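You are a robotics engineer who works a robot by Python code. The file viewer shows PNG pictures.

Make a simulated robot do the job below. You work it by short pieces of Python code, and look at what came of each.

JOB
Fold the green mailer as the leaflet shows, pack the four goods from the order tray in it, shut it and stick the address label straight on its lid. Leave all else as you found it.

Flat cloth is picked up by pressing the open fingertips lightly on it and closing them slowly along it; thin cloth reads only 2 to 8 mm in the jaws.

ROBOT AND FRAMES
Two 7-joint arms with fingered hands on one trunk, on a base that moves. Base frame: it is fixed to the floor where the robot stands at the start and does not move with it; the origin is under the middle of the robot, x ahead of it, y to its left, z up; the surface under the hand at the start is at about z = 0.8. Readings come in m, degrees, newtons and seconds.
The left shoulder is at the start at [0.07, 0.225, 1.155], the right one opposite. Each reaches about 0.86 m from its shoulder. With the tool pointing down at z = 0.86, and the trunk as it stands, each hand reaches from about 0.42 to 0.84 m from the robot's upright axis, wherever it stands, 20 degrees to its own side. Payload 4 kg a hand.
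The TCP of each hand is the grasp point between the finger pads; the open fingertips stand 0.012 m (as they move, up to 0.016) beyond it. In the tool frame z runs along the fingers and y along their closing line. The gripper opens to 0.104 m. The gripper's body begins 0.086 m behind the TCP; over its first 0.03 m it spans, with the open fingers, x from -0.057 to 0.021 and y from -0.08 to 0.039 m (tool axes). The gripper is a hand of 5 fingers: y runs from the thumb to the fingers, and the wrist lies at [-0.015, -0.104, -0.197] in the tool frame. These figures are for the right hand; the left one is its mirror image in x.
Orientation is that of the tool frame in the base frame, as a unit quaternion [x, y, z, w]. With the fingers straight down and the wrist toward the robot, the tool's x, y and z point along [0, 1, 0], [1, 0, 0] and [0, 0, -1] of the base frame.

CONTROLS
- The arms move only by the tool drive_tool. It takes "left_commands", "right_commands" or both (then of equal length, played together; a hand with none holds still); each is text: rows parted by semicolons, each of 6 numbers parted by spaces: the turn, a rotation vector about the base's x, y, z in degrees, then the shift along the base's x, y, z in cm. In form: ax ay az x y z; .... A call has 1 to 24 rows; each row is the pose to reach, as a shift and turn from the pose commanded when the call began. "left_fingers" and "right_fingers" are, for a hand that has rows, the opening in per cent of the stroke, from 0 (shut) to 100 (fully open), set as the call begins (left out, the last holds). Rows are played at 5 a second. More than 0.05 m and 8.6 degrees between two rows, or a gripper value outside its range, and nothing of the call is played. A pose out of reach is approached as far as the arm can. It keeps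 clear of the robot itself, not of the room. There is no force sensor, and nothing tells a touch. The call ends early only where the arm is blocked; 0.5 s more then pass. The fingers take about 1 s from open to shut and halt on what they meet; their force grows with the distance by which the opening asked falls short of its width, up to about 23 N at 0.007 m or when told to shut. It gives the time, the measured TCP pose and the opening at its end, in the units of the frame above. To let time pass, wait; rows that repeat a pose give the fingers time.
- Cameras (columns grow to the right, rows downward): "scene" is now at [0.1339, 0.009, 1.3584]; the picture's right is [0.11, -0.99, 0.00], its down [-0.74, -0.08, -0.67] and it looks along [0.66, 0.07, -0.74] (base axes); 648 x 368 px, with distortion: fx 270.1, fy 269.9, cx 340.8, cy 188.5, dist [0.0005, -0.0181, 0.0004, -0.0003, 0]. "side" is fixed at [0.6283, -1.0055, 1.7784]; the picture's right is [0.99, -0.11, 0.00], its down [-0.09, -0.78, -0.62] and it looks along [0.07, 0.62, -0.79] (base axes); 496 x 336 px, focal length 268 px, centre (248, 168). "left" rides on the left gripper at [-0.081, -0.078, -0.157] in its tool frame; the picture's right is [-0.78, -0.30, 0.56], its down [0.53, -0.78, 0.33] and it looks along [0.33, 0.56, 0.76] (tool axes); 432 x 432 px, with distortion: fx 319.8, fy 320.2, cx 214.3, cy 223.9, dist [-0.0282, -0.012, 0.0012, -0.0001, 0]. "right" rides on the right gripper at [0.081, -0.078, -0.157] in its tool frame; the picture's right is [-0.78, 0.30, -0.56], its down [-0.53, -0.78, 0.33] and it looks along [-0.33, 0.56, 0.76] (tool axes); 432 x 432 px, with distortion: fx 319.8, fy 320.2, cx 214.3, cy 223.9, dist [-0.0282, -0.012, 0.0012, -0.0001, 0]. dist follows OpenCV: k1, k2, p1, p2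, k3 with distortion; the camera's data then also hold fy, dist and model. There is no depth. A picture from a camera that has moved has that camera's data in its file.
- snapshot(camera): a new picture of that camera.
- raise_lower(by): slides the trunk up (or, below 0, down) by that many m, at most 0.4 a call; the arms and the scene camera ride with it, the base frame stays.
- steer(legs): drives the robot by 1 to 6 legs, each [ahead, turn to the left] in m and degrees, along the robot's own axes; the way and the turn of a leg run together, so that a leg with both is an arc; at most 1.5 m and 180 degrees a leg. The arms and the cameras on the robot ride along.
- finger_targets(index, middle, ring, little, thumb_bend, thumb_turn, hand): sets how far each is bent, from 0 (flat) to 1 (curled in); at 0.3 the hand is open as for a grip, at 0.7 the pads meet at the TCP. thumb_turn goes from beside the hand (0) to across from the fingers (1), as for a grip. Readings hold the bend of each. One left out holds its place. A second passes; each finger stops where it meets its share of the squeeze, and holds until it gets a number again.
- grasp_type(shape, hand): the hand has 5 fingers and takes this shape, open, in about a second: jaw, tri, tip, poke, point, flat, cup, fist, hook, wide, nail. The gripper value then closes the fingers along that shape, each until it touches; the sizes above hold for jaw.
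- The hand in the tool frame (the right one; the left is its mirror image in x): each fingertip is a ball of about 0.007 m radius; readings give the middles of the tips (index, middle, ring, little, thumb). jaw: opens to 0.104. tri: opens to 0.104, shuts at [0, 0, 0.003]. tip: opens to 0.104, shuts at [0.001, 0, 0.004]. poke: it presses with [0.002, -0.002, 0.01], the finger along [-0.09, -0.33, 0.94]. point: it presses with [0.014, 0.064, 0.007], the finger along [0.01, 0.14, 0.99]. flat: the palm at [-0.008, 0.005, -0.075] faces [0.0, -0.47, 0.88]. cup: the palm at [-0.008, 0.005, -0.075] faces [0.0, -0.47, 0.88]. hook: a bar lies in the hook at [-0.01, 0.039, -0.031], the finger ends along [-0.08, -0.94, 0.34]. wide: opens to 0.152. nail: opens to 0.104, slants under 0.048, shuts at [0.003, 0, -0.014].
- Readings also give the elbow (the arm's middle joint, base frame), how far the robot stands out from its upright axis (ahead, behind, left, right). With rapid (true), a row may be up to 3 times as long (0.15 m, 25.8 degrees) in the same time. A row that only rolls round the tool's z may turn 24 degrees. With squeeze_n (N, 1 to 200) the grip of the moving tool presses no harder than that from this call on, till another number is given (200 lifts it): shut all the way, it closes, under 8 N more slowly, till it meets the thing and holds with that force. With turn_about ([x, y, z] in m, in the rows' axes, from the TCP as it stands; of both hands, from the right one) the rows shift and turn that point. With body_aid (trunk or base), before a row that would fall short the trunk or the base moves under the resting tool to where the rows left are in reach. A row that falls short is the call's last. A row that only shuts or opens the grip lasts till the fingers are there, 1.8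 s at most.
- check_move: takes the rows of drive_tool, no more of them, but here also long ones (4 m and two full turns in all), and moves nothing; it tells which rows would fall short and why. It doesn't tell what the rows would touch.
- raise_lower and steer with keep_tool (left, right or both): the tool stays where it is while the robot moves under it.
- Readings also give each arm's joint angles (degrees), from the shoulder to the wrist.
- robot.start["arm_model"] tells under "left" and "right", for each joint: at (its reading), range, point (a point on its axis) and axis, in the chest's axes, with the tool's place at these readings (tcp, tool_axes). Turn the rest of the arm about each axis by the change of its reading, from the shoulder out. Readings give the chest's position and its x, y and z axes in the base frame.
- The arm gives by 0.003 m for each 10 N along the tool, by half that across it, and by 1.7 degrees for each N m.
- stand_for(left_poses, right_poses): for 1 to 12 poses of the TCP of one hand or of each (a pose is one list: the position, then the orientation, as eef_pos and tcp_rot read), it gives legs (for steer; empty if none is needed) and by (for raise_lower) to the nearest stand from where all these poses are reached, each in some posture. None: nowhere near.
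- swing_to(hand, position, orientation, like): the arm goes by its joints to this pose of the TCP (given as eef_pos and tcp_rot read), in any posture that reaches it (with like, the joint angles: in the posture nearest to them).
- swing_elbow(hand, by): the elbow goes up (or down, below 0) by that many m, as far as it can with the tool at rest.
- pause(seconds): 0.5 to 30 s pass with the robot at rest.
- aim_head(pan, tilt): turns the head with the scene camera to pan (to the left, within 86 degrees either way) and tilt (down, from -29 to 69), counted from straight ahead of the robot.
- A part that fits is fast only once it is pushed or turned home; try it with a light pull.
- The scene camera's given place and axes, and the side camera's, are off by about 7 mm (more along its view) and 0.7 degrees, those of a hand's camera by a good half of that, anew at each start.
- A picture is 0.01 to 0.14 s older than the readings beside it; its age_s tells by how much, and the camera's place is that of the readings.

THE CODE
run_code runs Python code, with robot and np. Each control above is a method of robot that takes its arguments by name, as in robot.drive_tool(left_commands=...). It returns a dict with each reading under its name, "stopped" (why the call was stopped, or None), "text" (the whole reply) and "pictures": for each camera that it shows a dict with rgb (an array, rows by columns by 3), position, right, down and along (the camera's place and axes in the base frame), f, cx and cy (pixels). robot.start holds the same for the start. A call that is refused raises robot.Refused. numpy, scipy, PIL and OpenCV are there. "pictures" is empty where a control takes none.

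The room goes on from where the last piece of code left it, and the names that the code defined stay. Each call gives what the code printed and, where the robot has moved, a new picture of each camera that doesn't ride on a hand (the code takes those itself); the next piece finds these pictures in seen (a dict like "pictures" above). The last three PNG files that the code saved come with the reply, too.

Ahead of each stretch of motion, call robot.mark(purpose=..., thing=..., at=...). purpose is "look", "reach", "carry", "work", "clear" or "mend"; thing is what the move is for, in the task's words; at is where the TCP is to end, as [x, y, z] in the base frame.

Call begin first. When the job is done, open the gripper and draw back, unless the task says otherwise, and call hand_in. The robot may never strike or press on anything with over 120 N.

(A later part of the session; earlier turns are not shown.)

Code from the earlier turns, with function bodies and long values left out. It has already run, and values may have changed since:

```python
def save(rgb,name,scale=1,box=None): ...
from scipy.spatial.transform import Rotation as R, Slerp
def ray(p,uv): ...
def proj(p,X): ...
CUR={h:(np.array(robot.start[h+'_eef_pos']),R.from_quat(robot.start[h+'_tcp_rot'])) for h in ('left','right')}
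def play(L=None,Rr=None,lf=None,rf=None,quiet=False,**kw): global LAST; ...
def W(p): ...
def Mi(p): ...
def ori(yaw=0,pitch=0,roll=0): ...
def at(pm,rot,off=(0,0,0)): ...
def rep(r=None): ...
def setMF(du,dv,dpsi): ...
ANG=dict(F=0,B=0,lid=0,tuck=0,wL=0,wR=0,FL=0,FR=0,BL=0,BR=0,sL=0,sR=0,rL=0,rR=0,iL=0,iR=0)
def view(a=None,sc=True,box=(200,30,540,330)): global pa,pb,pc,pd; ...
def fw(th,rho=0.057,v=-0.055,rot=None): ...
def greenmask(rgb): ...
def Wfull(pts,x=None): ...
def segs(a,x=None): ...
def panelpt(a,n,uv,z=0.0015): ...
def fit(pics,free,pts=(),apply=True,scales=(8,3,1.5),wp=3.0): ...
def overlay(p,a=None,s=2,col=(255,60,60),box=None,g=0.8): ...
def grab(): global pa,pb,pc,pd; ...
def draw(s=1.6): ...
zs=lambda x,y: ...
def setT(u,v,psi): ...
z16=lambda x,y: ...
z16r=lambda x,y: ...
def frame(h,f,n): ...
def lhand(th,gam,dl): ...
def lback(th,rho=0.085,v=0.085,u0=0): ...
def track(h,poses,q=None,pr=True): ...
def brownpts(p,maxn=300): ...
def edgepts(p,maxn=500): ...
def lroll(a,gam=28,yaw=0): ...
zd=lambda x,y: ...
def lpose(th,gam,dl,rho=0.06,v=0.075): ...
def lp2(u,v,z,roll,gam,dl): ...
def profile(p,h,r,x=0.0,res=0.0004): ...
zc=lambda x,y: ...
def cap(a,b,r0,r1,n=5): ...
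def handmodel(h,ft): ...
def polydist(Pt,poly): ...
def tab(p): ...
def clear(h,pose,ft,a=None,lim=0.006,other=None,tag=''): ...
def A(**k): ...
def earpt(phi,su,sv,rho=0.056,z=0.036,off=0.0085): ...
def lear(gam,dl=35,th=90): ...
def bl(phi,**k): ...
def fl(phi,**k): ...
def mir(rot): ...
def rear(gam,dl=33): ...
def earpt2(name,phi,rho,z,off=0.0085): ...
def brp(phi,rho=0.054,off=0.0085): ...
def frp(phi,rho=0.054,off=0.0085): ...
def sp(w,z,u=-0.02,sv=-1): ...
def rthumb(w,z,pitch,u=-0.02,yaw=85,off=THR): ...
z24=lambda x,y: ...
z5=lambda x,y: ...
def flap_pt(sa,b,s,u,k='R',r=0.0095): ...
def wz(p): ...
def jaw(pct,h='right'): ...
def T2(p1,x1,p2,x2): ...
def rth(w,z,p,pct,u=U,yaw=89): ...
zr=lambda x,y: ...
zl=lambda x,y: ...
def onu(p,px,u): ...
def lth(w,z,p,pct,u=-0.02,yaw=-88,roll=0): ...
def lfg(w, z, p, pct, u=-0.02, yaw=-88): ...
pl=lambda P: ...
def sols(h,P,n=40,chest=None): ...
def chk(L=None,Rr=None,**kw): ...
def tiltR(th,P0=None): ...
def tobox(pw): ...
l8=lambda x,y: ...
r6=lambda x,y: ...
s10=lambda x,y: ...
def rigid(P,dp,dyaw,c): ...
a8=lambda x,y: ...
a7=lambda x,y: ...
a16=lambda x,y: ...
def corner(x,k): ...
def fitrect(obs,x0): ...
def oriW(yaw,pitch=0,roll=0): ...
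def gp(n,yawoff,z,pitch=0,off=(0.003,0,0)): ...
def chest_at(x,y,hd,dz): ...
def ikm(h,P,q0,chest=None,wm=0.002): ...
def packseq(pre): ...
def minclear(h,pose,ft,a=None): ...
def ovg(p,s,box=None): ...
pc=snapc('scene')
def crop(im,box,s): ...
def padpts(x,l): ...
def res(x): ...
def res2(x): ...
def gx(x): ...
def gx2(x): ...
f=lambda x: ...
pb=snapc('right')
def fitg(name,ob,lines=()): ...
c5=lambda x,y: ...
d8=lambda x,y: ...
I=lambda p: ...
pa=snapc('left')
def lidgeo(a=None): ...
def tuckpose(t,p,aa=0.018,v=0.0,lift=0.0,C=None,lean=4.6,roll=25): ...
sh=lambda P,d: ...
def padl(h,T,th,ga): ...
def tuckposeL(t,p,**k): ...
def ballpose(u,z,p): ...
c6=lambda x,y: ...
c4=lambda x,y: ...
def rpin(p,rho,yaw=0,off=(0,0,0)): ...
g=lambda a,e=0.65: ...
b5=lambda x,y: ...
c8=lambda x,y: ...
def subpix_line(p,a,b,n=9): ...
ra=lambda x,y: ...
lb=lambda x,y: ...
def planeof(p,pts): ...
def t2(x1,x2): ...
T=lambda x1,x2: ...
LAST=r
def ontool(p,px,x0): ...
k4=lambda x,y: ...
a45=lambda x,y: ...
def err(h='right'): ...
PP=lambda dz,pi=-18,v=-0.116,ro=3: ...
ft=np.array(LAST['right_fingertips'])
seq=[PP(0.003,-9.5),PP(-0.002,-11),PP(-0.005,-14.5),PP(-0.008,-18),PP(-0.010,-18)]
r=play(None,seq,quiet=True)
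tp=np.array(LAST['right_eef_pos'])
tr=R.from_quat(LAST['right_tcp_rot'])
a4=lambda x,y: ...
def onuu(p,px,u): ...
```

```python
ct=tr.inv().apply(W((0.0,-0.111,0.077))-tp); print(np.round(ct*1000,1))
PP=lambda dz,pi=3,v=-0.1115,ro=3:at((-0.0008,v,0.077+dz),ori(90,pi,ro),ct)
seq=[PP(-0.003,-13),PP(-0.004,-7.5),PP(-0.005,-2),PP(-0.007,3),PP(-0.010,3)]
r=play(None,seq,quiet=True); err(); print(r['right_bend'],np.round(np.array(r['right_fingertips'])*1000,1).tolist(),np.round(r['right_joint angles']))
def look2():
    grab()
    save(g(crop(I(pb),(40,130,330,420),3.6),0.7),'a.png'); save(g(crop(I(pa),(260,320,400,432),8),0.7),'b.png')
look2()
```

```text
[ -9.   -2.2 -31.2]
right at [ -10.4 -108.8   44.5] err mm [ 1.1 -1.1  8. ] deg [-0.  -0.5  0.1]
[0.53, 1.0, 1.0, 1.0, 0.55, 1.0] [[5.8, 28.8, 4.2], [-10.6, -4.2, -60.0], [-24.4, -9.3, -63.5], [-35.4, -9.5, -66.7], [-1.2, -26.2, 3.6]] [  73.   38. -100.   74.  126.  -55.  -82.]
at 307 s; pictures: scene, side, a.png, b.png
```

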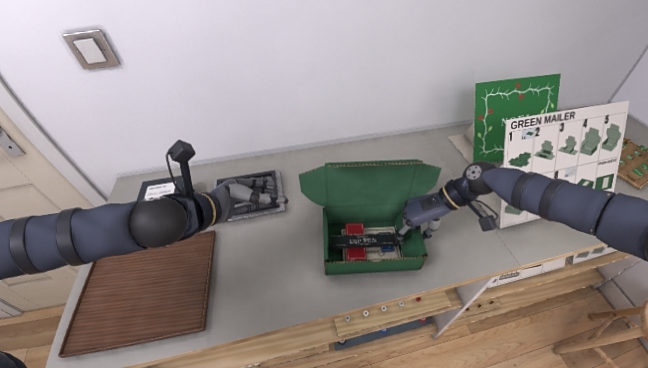

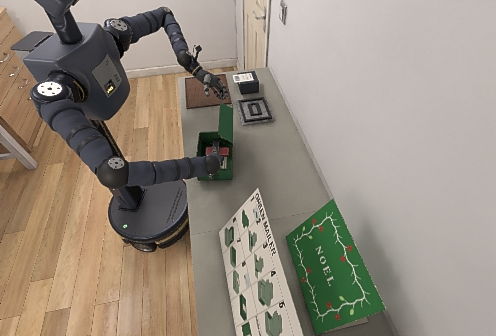

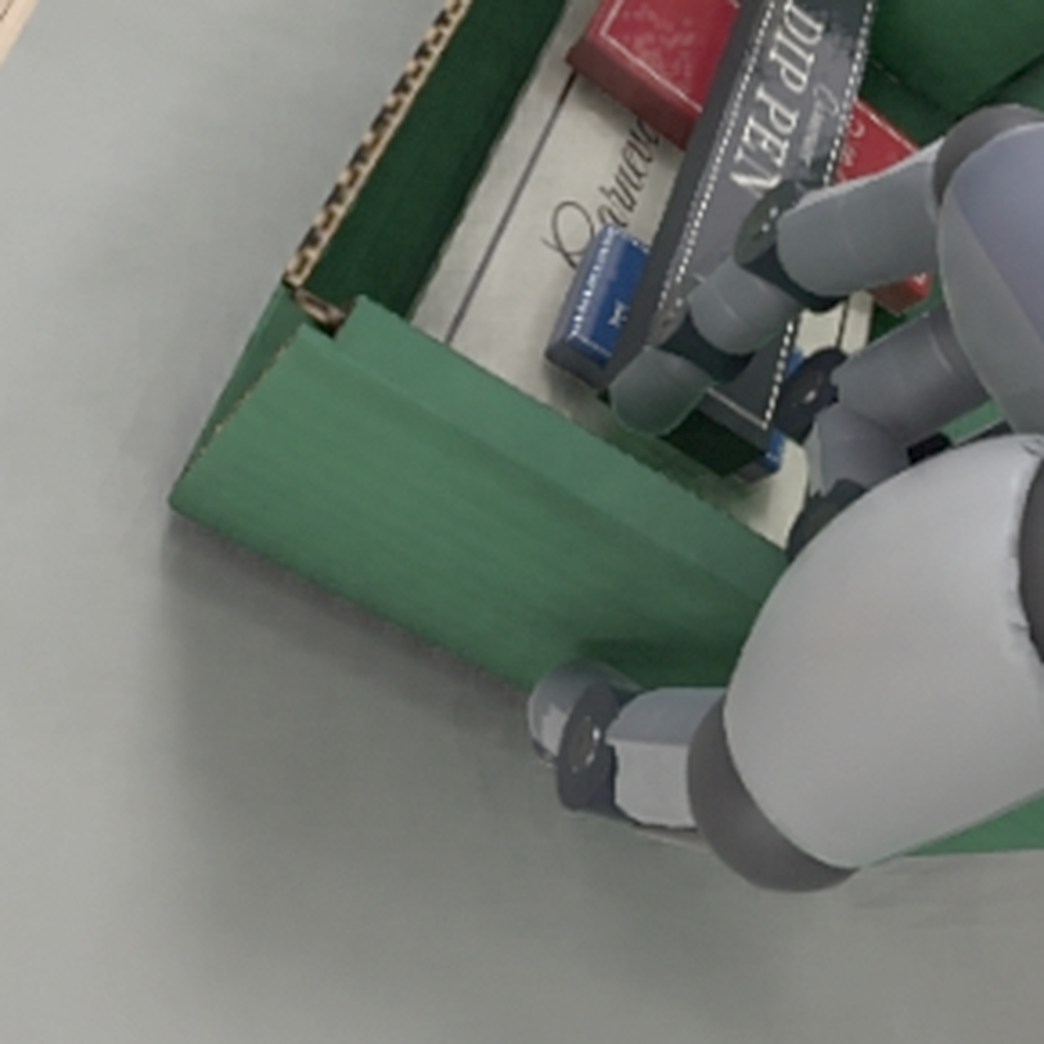

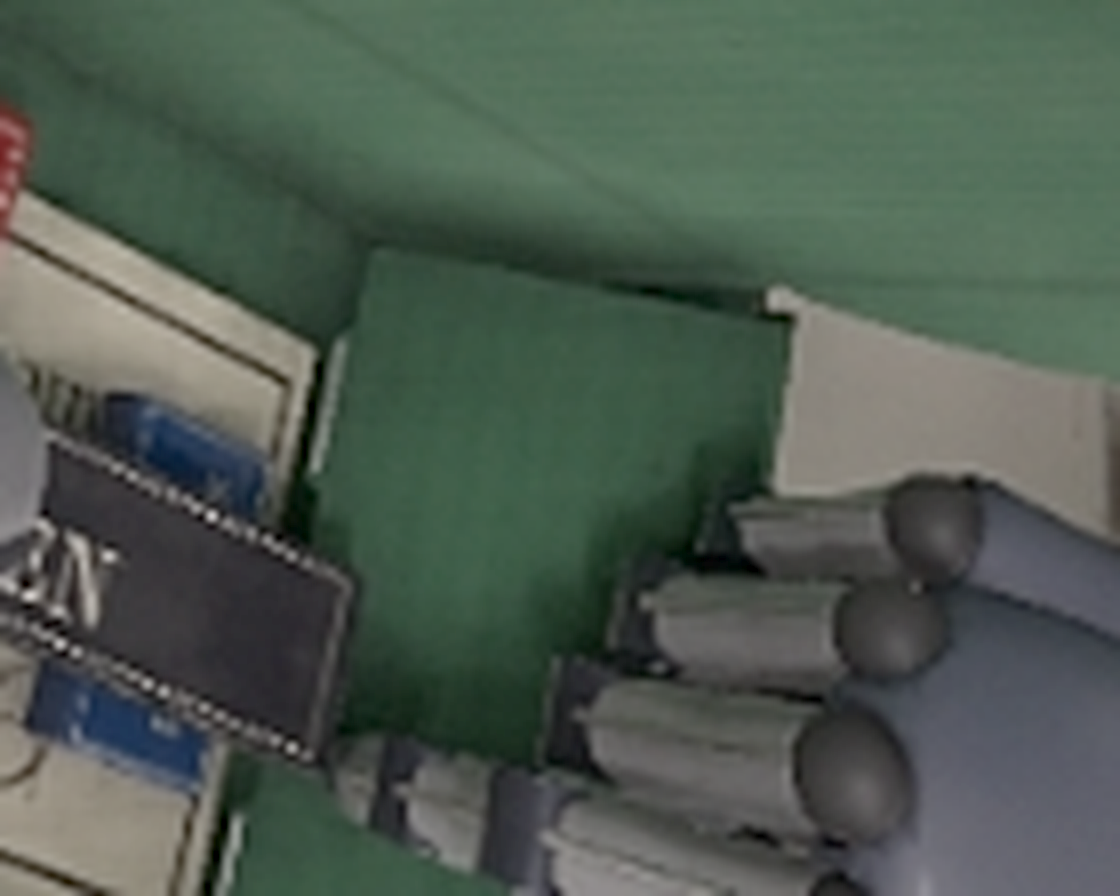

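```python
old=(pa,pb)
r=play(None,[PP(-0.0135),PP(-0.017)],quiet=True); err(); print(r['right_bend'],np.round(np.array(r['right_fingertips'])*1000,1).tolist())
grab()
save(np.hstack([g(crop(I(p),(100,190,170,260),10),0.8) for p in (old[1],pb)]),'a.png'); save(np.hstack([g(crop(I(p),(270,335,380,432),7),0.7) for p in (old[0],pa)]),'b.png')
```

```text
right at [  -9.6 -105.3   41.7] err mm [ 1.9  2.4 12.2] deg [ 0.1 -1.   0.3]
[0.54, 1.0, 1.0, 1.0, 0.55, 1.0] [[6.5, 28.1, 4.4], [-7.9, -4.1, -61.7], [-25.8, -10.3, -63.8], [-35.4, -9.5, -66.7], [-1.2, -26.2, 3.6]]
at 308 s; pictures: scene, side, a.png, b.png
```

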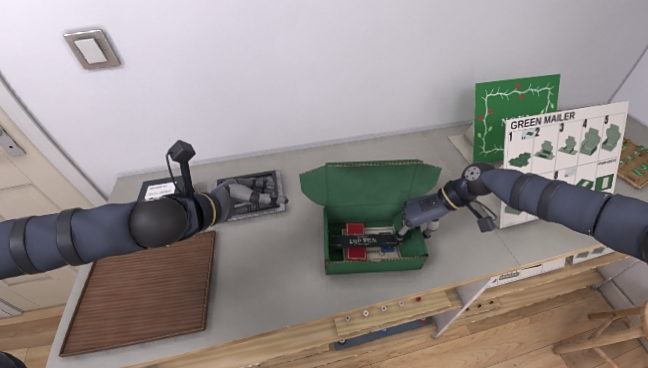

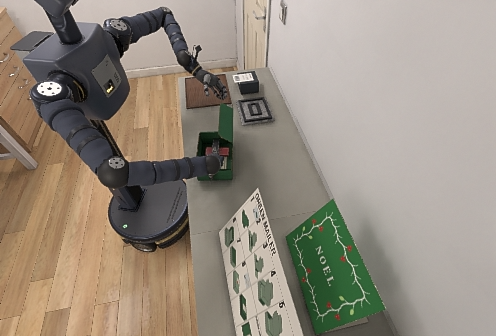

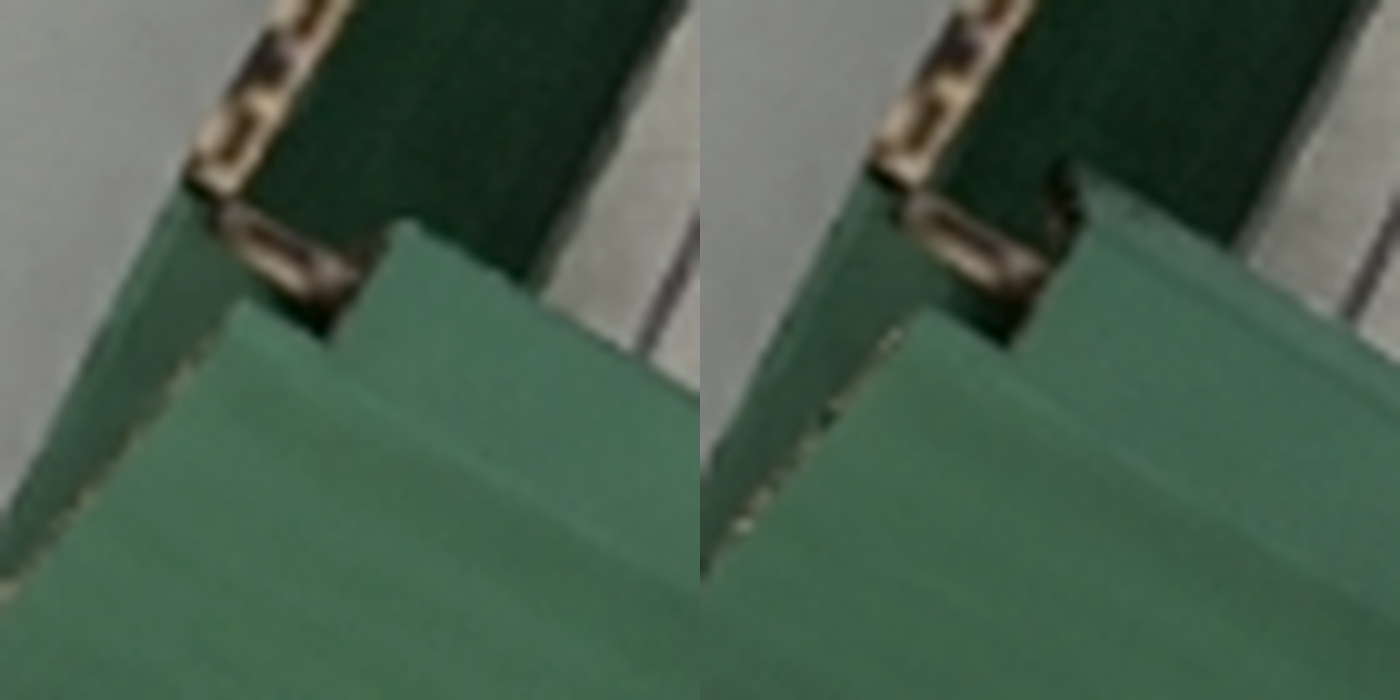

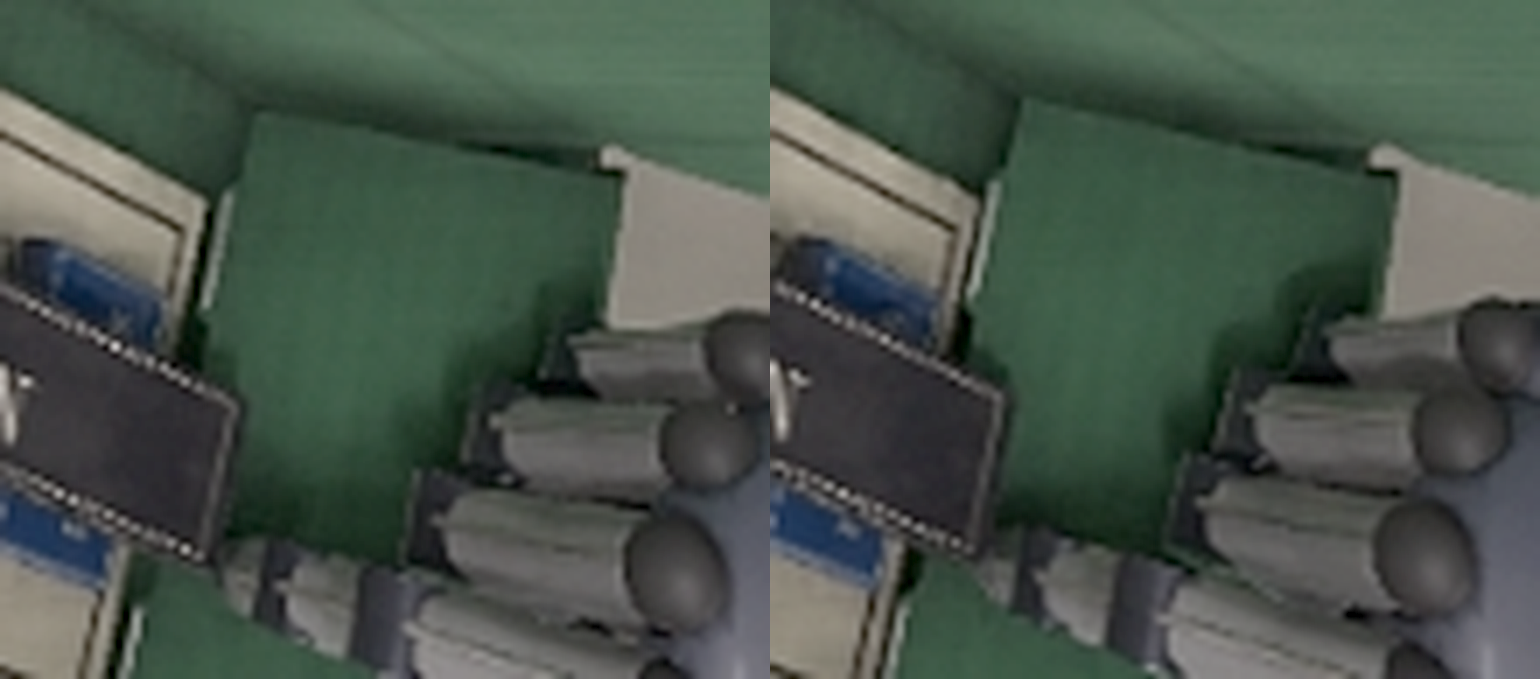

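```python
for tag,p in (('28N',old[1]),('42N',pb)):
    print(tag,np.round(Mi(p['position'])*1000,1))
    for rr in (110,100,90,80,70):
        a=A(sR=90,rR=rr,iR=148-rr)
        f=lambda n,uv,z:proj(p,Wfull(panelpt(a,n,uv,z)))[0]
        o=f('rR',(-0.074,-0.192),0); print(rr,np.round((o+0.5-[100,190])*10),'rim',np.round((f('rR',(-0.074,-0.1985),0)-o)*10),'flap top',np.round((f('iR',(-0.074,-0.1985),0)-o)*10),'flap bot',np.round((f('iR',(-0.0705,-0.2695),0)-o)*10),'wall',np.round((f('sR',(-0.078,-0.192),0)-o)*10),'F',np.round((f('F',(-0.15,-0.1155),0)-o)*10))
ANG.update(sR=90,rR=88,iR=58)
save(overlay(pb,s=4,box=(60,150,330,420)),'a.png'); save(overlay(pa,s=6,box=(240,290,432,432)),'b.png')
save(g(crop(I(pb),(220,200,320,300),10),0.6),'c.png')
```

```text
28N [ -85.4 -195.7  197.5]
110 [353. 233.] rim [ 39. -78.] flap top [ 41. -84.] flap bot [ -7. -63.] wall [-111.   -1.] F [-119.  -99.]
100 [351. 237.] rim [ 50. -94.] flap top [  54. -103.] flap bot [  3. -77.] wall [-109.   -4.] F [-117. -103.]
90 [349. 241.] rim [  60. -107.] flap top [  66. -120.] flap bot [ 11. -89.] wall [-107.   -8.] F [-115. -107.]
80 [346. 246.] rim [  68. -117.] flap top [  77. -135.] flap bot [  19. -101.] wall [-104.  -13.] F [-112. -111.]
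70 [343. 251.] rim [  75. -123.] flap top [  86. -146.] flap bot [  26. -110.] wall [-101.  -18.] F [-109. -116.]
42N [ -86.6 -194.8  195.2]
110 [369. 229.] rim [ 39. -80.] flap top [ 40. -86.] flap bot [-18. -67.] wall [-112.   -1.] F [-120. -102.]
100 [367. 233.] rim [ 51. -95.] flap top [  54. -105.] flap bot [ -9. -81.] wall [-110.   -5.] F [-118. -105.]
90 [364. 237.] rim [  61. -108.] flap top [  67. -122.] flap bot [  0. -94.] wall [-108.   -9.] F [-116. -110.]
80 [362. 242.] rim [  70. -118.] flap top [  78. -136.] flap bot [   9. -105.] wall [-105.  -14.] F [-113. -114.]
70 [359. 247.] rim [  77. -125.] flap top [  88. -148.] flap bot [  16. -114.] wall [-102.  -19.] F [-110. -119.]
at 308 s; pictures: a.png, b.png, c.png
```

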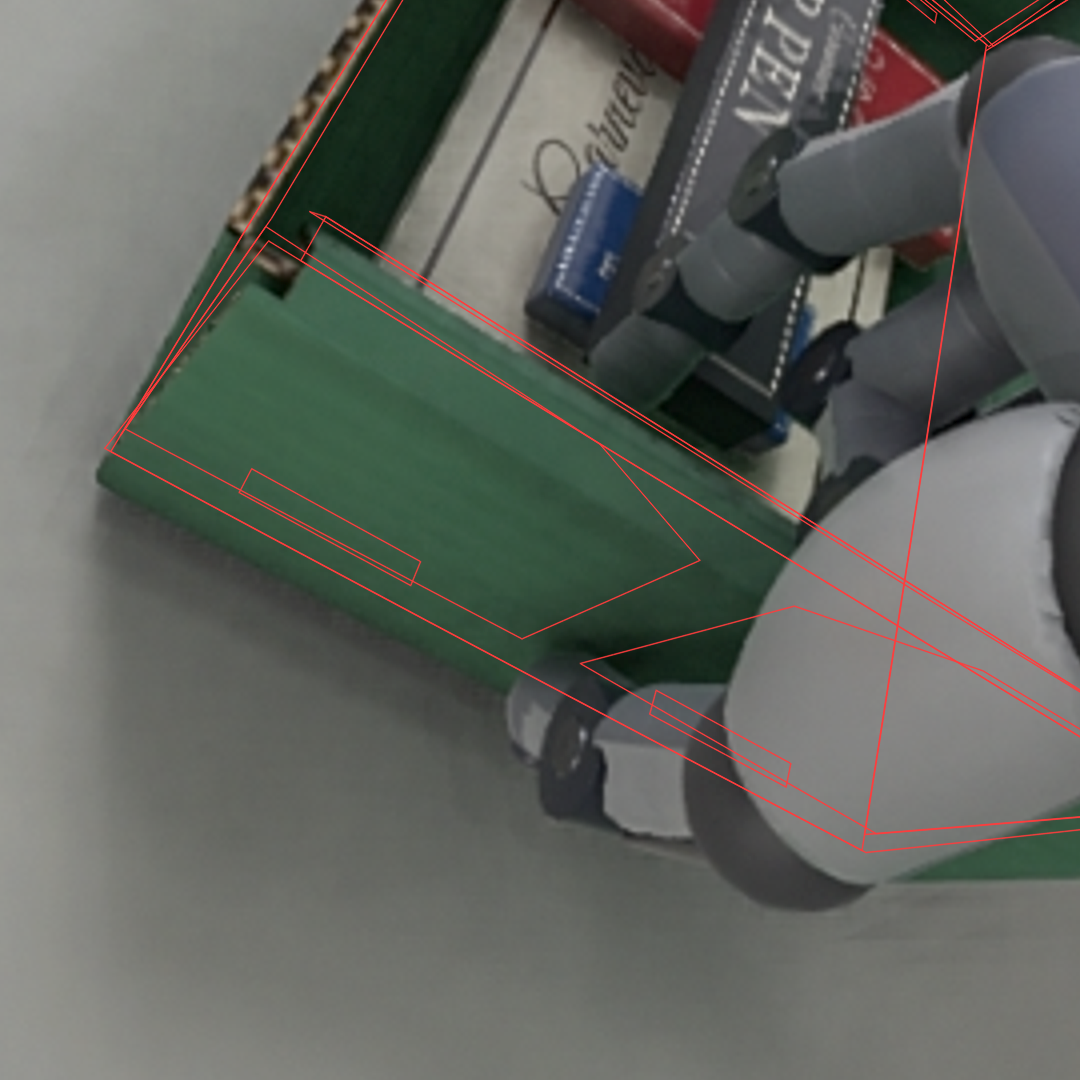

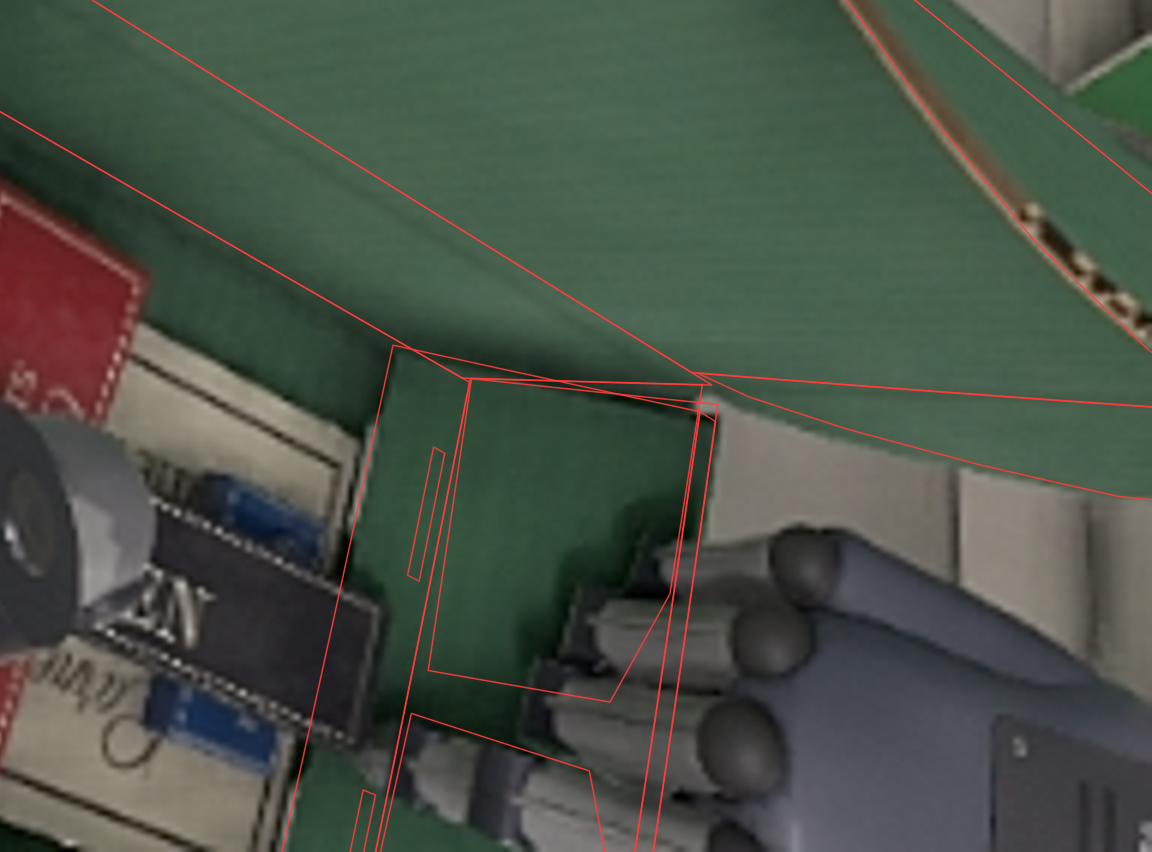

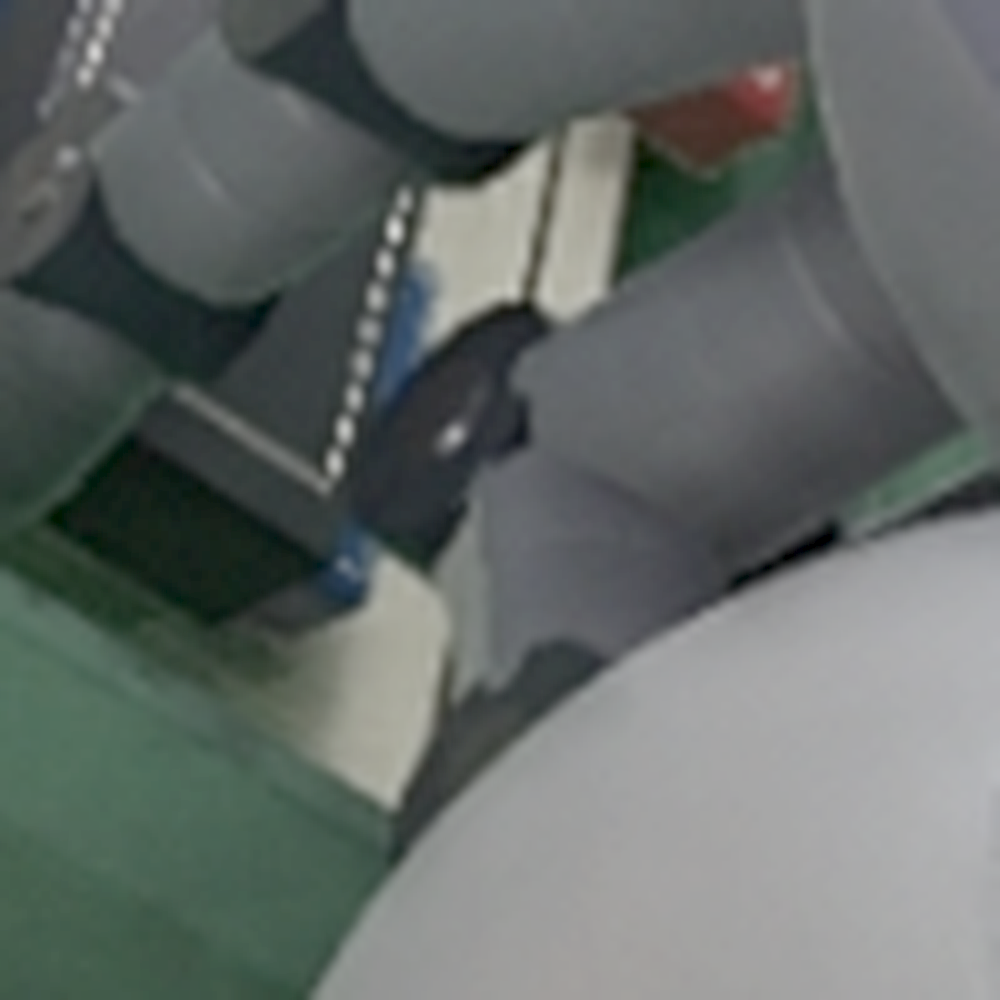

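```python
setMF(0,-0.0035,0)
CT=(-0.009,0.0,-0.0305)
PQ=lambda dz,pi=7,v=-0.112,ro=3:at((-0.0008,v,0.077+dz),ori(90,pi,ro),CT)
c0=CUR['right']; print(np.round(Mi(c0[0])*1000,1),np.round(Mi(PQ(0.003)[0])*1000,1))
seq=[(c0[0]+[0,0,0.009],c0[1]),(c0[0]+[0,0,0.017],c0[1]),PQ(0.0035)]
r=play(None,seq,quiet=True); err()
r=robot.finger_targets(index=0.80,thumb_bend=0.66,hand='right'); LAST=r; err(); rep(); look2()
```

```text
[ -11.5 -104.2   29.5] [ -11.4 -108.3   50.2]
right at [ -10.  -109.3   50. ] err mm [ 1.4 -0.9 -0.7] deg [ 0.1  0.2 -0.3]
right at [ -10.1 -109.5   49.7] err mm [ 1.3 -1.1 -1. ] deg [ 0.1  0.2 -0.3]
left tips M [[53.5, 231.1, 201.1], [45.2, 233.3, 187.1], [-23.8, 191.1, 234.8]] tool [[-6.1, 46.0, 3.0], [10.3, 46.2, 4.2], [0.1, -47.1, 3.9]] [0.4, 0.4, 0.4, 0.43, 0.39, 0.99]
right tips M [[-18.0, -98.6, 51.2], [3.2, -123.5, 105.9], [-10.6, -121.3, 45.6]] tool [[8.0, 10.9, 0.3], [-10.1, -6.9, -58.1], [0.3, -12.2, 2.6]] [0.7, 1.0, 1.0, 1.0, 0.67, 1.0]
at 310 s; pictures: scene, side, a.png, b.png
```

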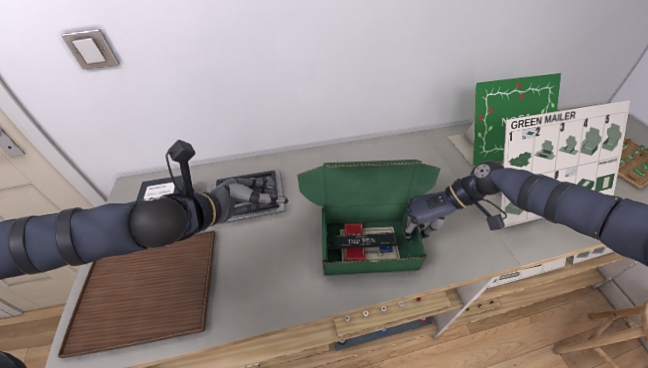

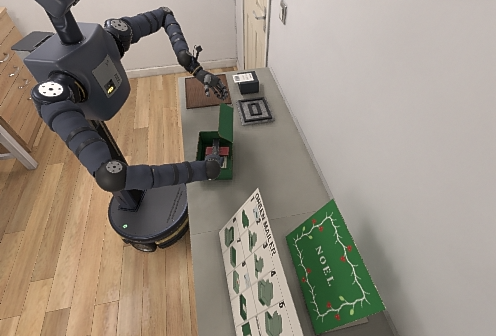

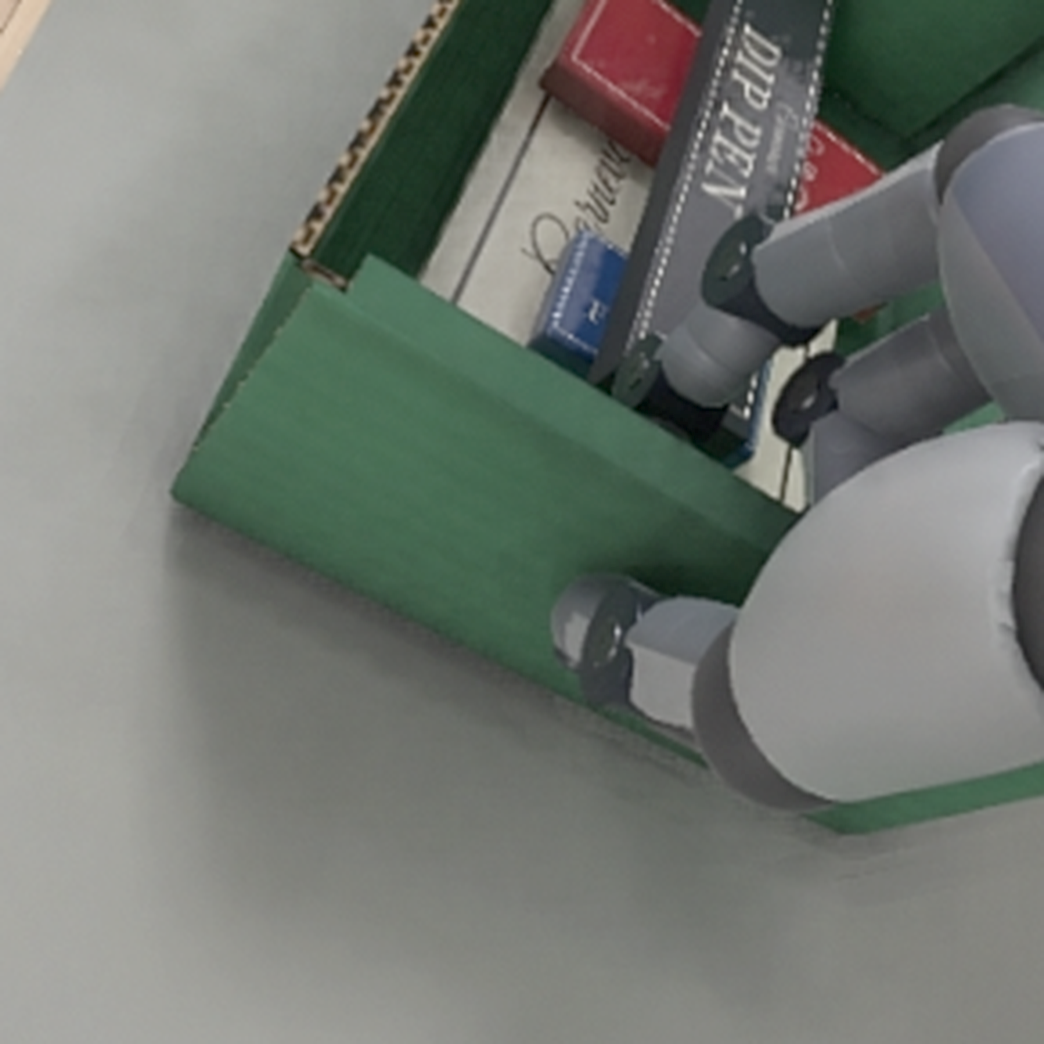

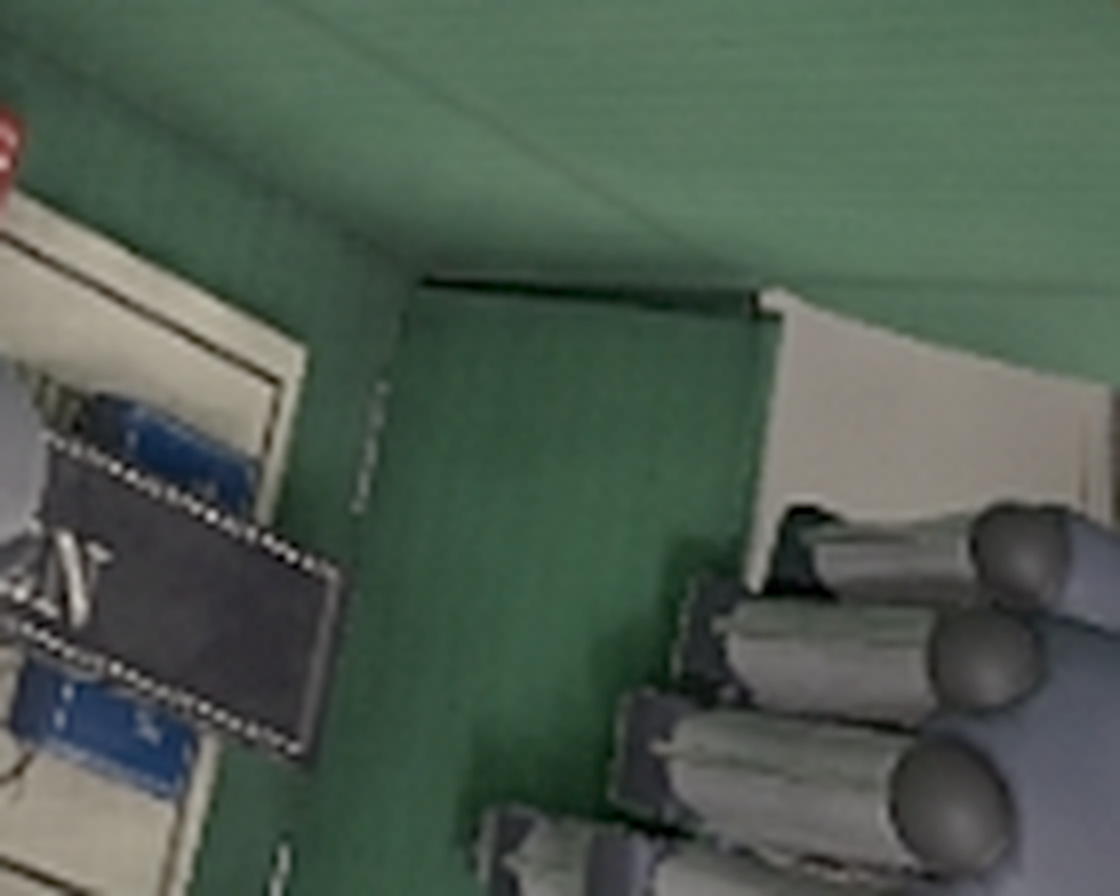

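```python
old=(pa,pb)
r=play(None,[PQ(0.0),PQ(-0.004),PQ(-0.008)],quiet=True); err(); rep()
def cmp():
    grab()
    save(np.hstack([g(crop(I(p),(100,180,170,250),10),0.8) for p in (old[1],pb)]),'a.png'); save(np.hstack([g(crop(I(p),(280,345,365,432),9),0.6) for p in (old[0],pa)]),'b.png')
cmp()
```

```text
right at [ -10.4 -106.4   48.2] err mm [1. 2. 9.] deg [ 0.3 -0.3 -0.2]
left tips M [[51.6, 233.6, 200.4], [43.3, 235.8, 186.4], [-25.7, 193.5, 233.9]] tool [[-6.1, 46.0, 3.0], [10.3, 46.2, 4.2], [0.1, -47.1, 3.9]] [0.4, 0.4, 0.4, 0.43, 0.39, 0.99]
right tips M [[-17.7, -99.0, 50.3], [0.9, -122.1, 105.5], [-9.8, -121.4, 42.6]] tool [[7.4, 7.6, -0.8], [-8.5, -8.2, -59.3], [-0.8, -15.6, 3.6]] [0.72, 1.0, 1.0, 1.0, 0.65, 1.0]
at 311 s; pictures: scene, side, a.png, b.png
```

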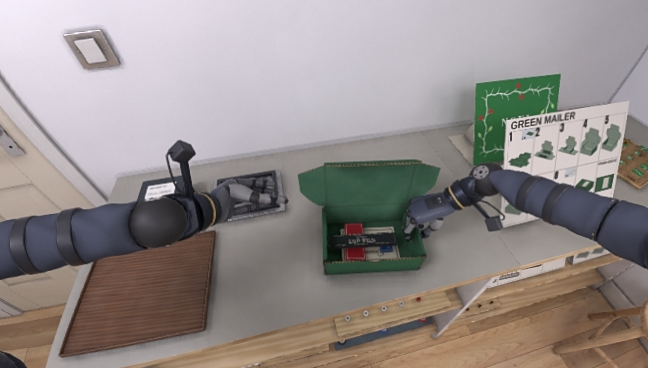

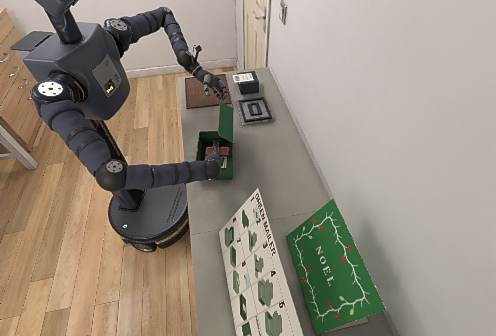

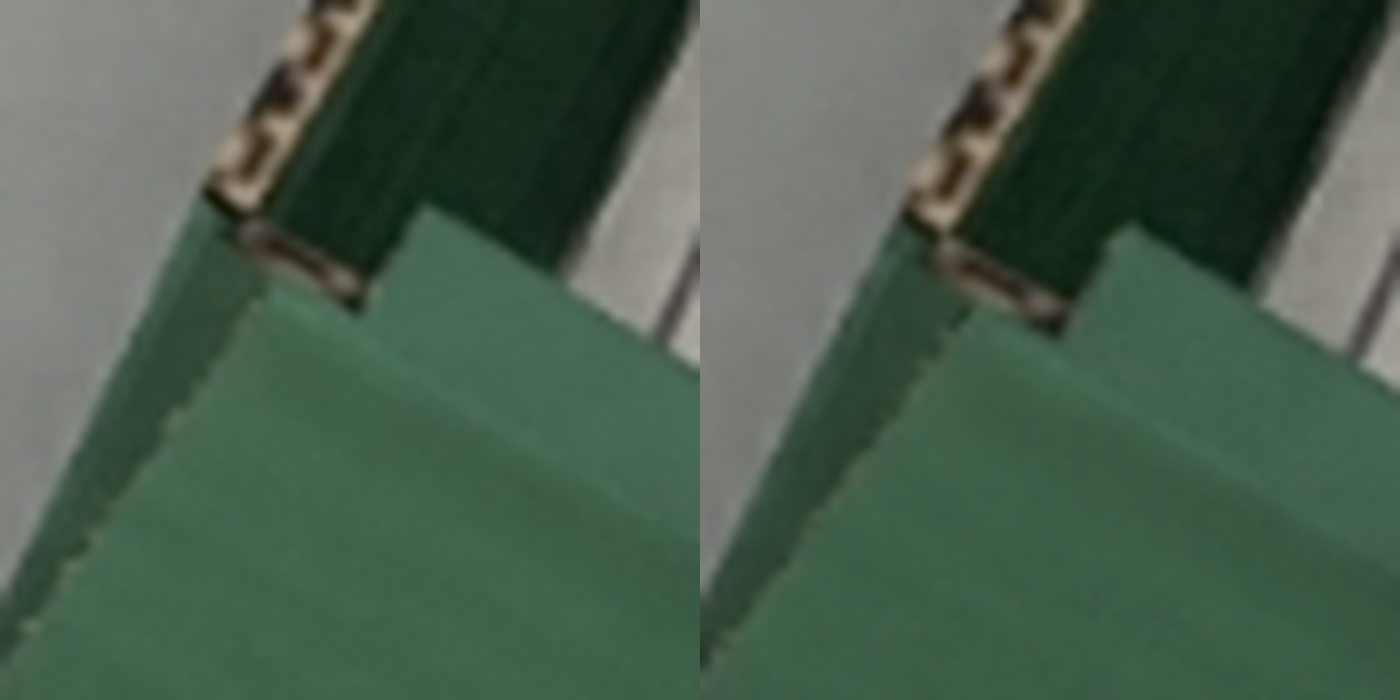

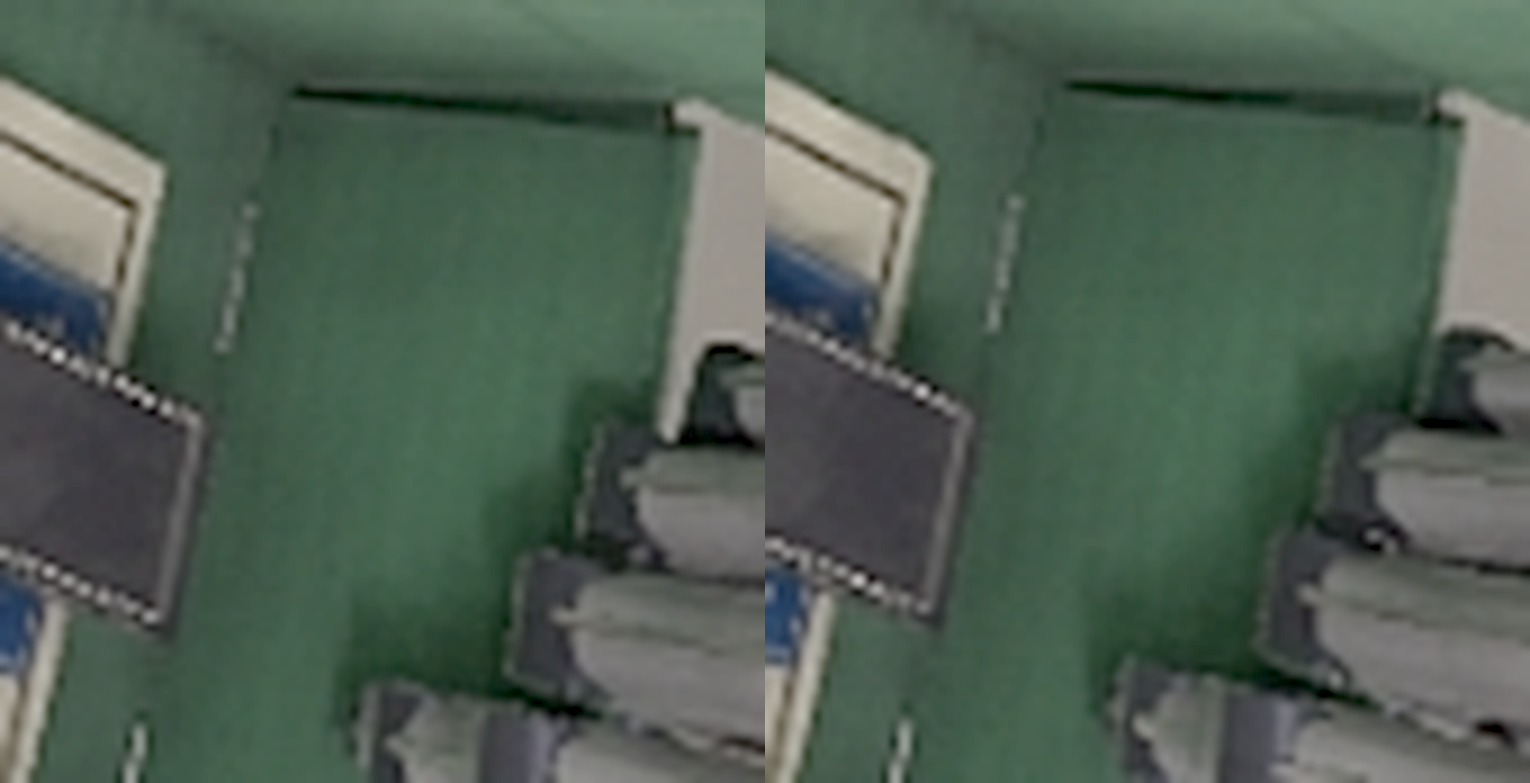

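```python
ANG.update(sR=91,rR=89,iR=90); setMF(0,0.005,0)
d=fit([pa,pb,pc,pd],['u','v','psi'],scales=(3,1.5))
save(overlay(pb,s=2.4),'a.png')
for q in (1,-1):
    print(np.round(proj(pb,Wfull(np.array([[q*0.025,0.1105,0.003],[q*0.057,0.1105,0.003]]))),1).tolist(), np.round(proj(pa,Wfull(np.array([[q*0.025,-0.1105,0.003],[q*0.057,-0.1105,0.003]]))),1).tolist())
save(np.clip(crop(I(pb),(150,0,330,130),7).astype(float)*3.5,0,255).astype(np.uint8),'b.png'); save(overlay(pa,s=9,box=(280,345,365,432)),'c.png')
```

```text
{'u': 0.8, 'v': 0.3, 'psi': 0.1}
box in table frame [-31.4   3.2] -10.5
[[260.9, 147.9], [281.1, 163.3]] [[307.2, 384.6], [311.5, 363.2]]
[[227.3, 122.2], [204.3, 104.7]] [[299.8, 420.6], [294.6, 445.2]]
at 311 s; pictures: a.png, b.png, c.png
```

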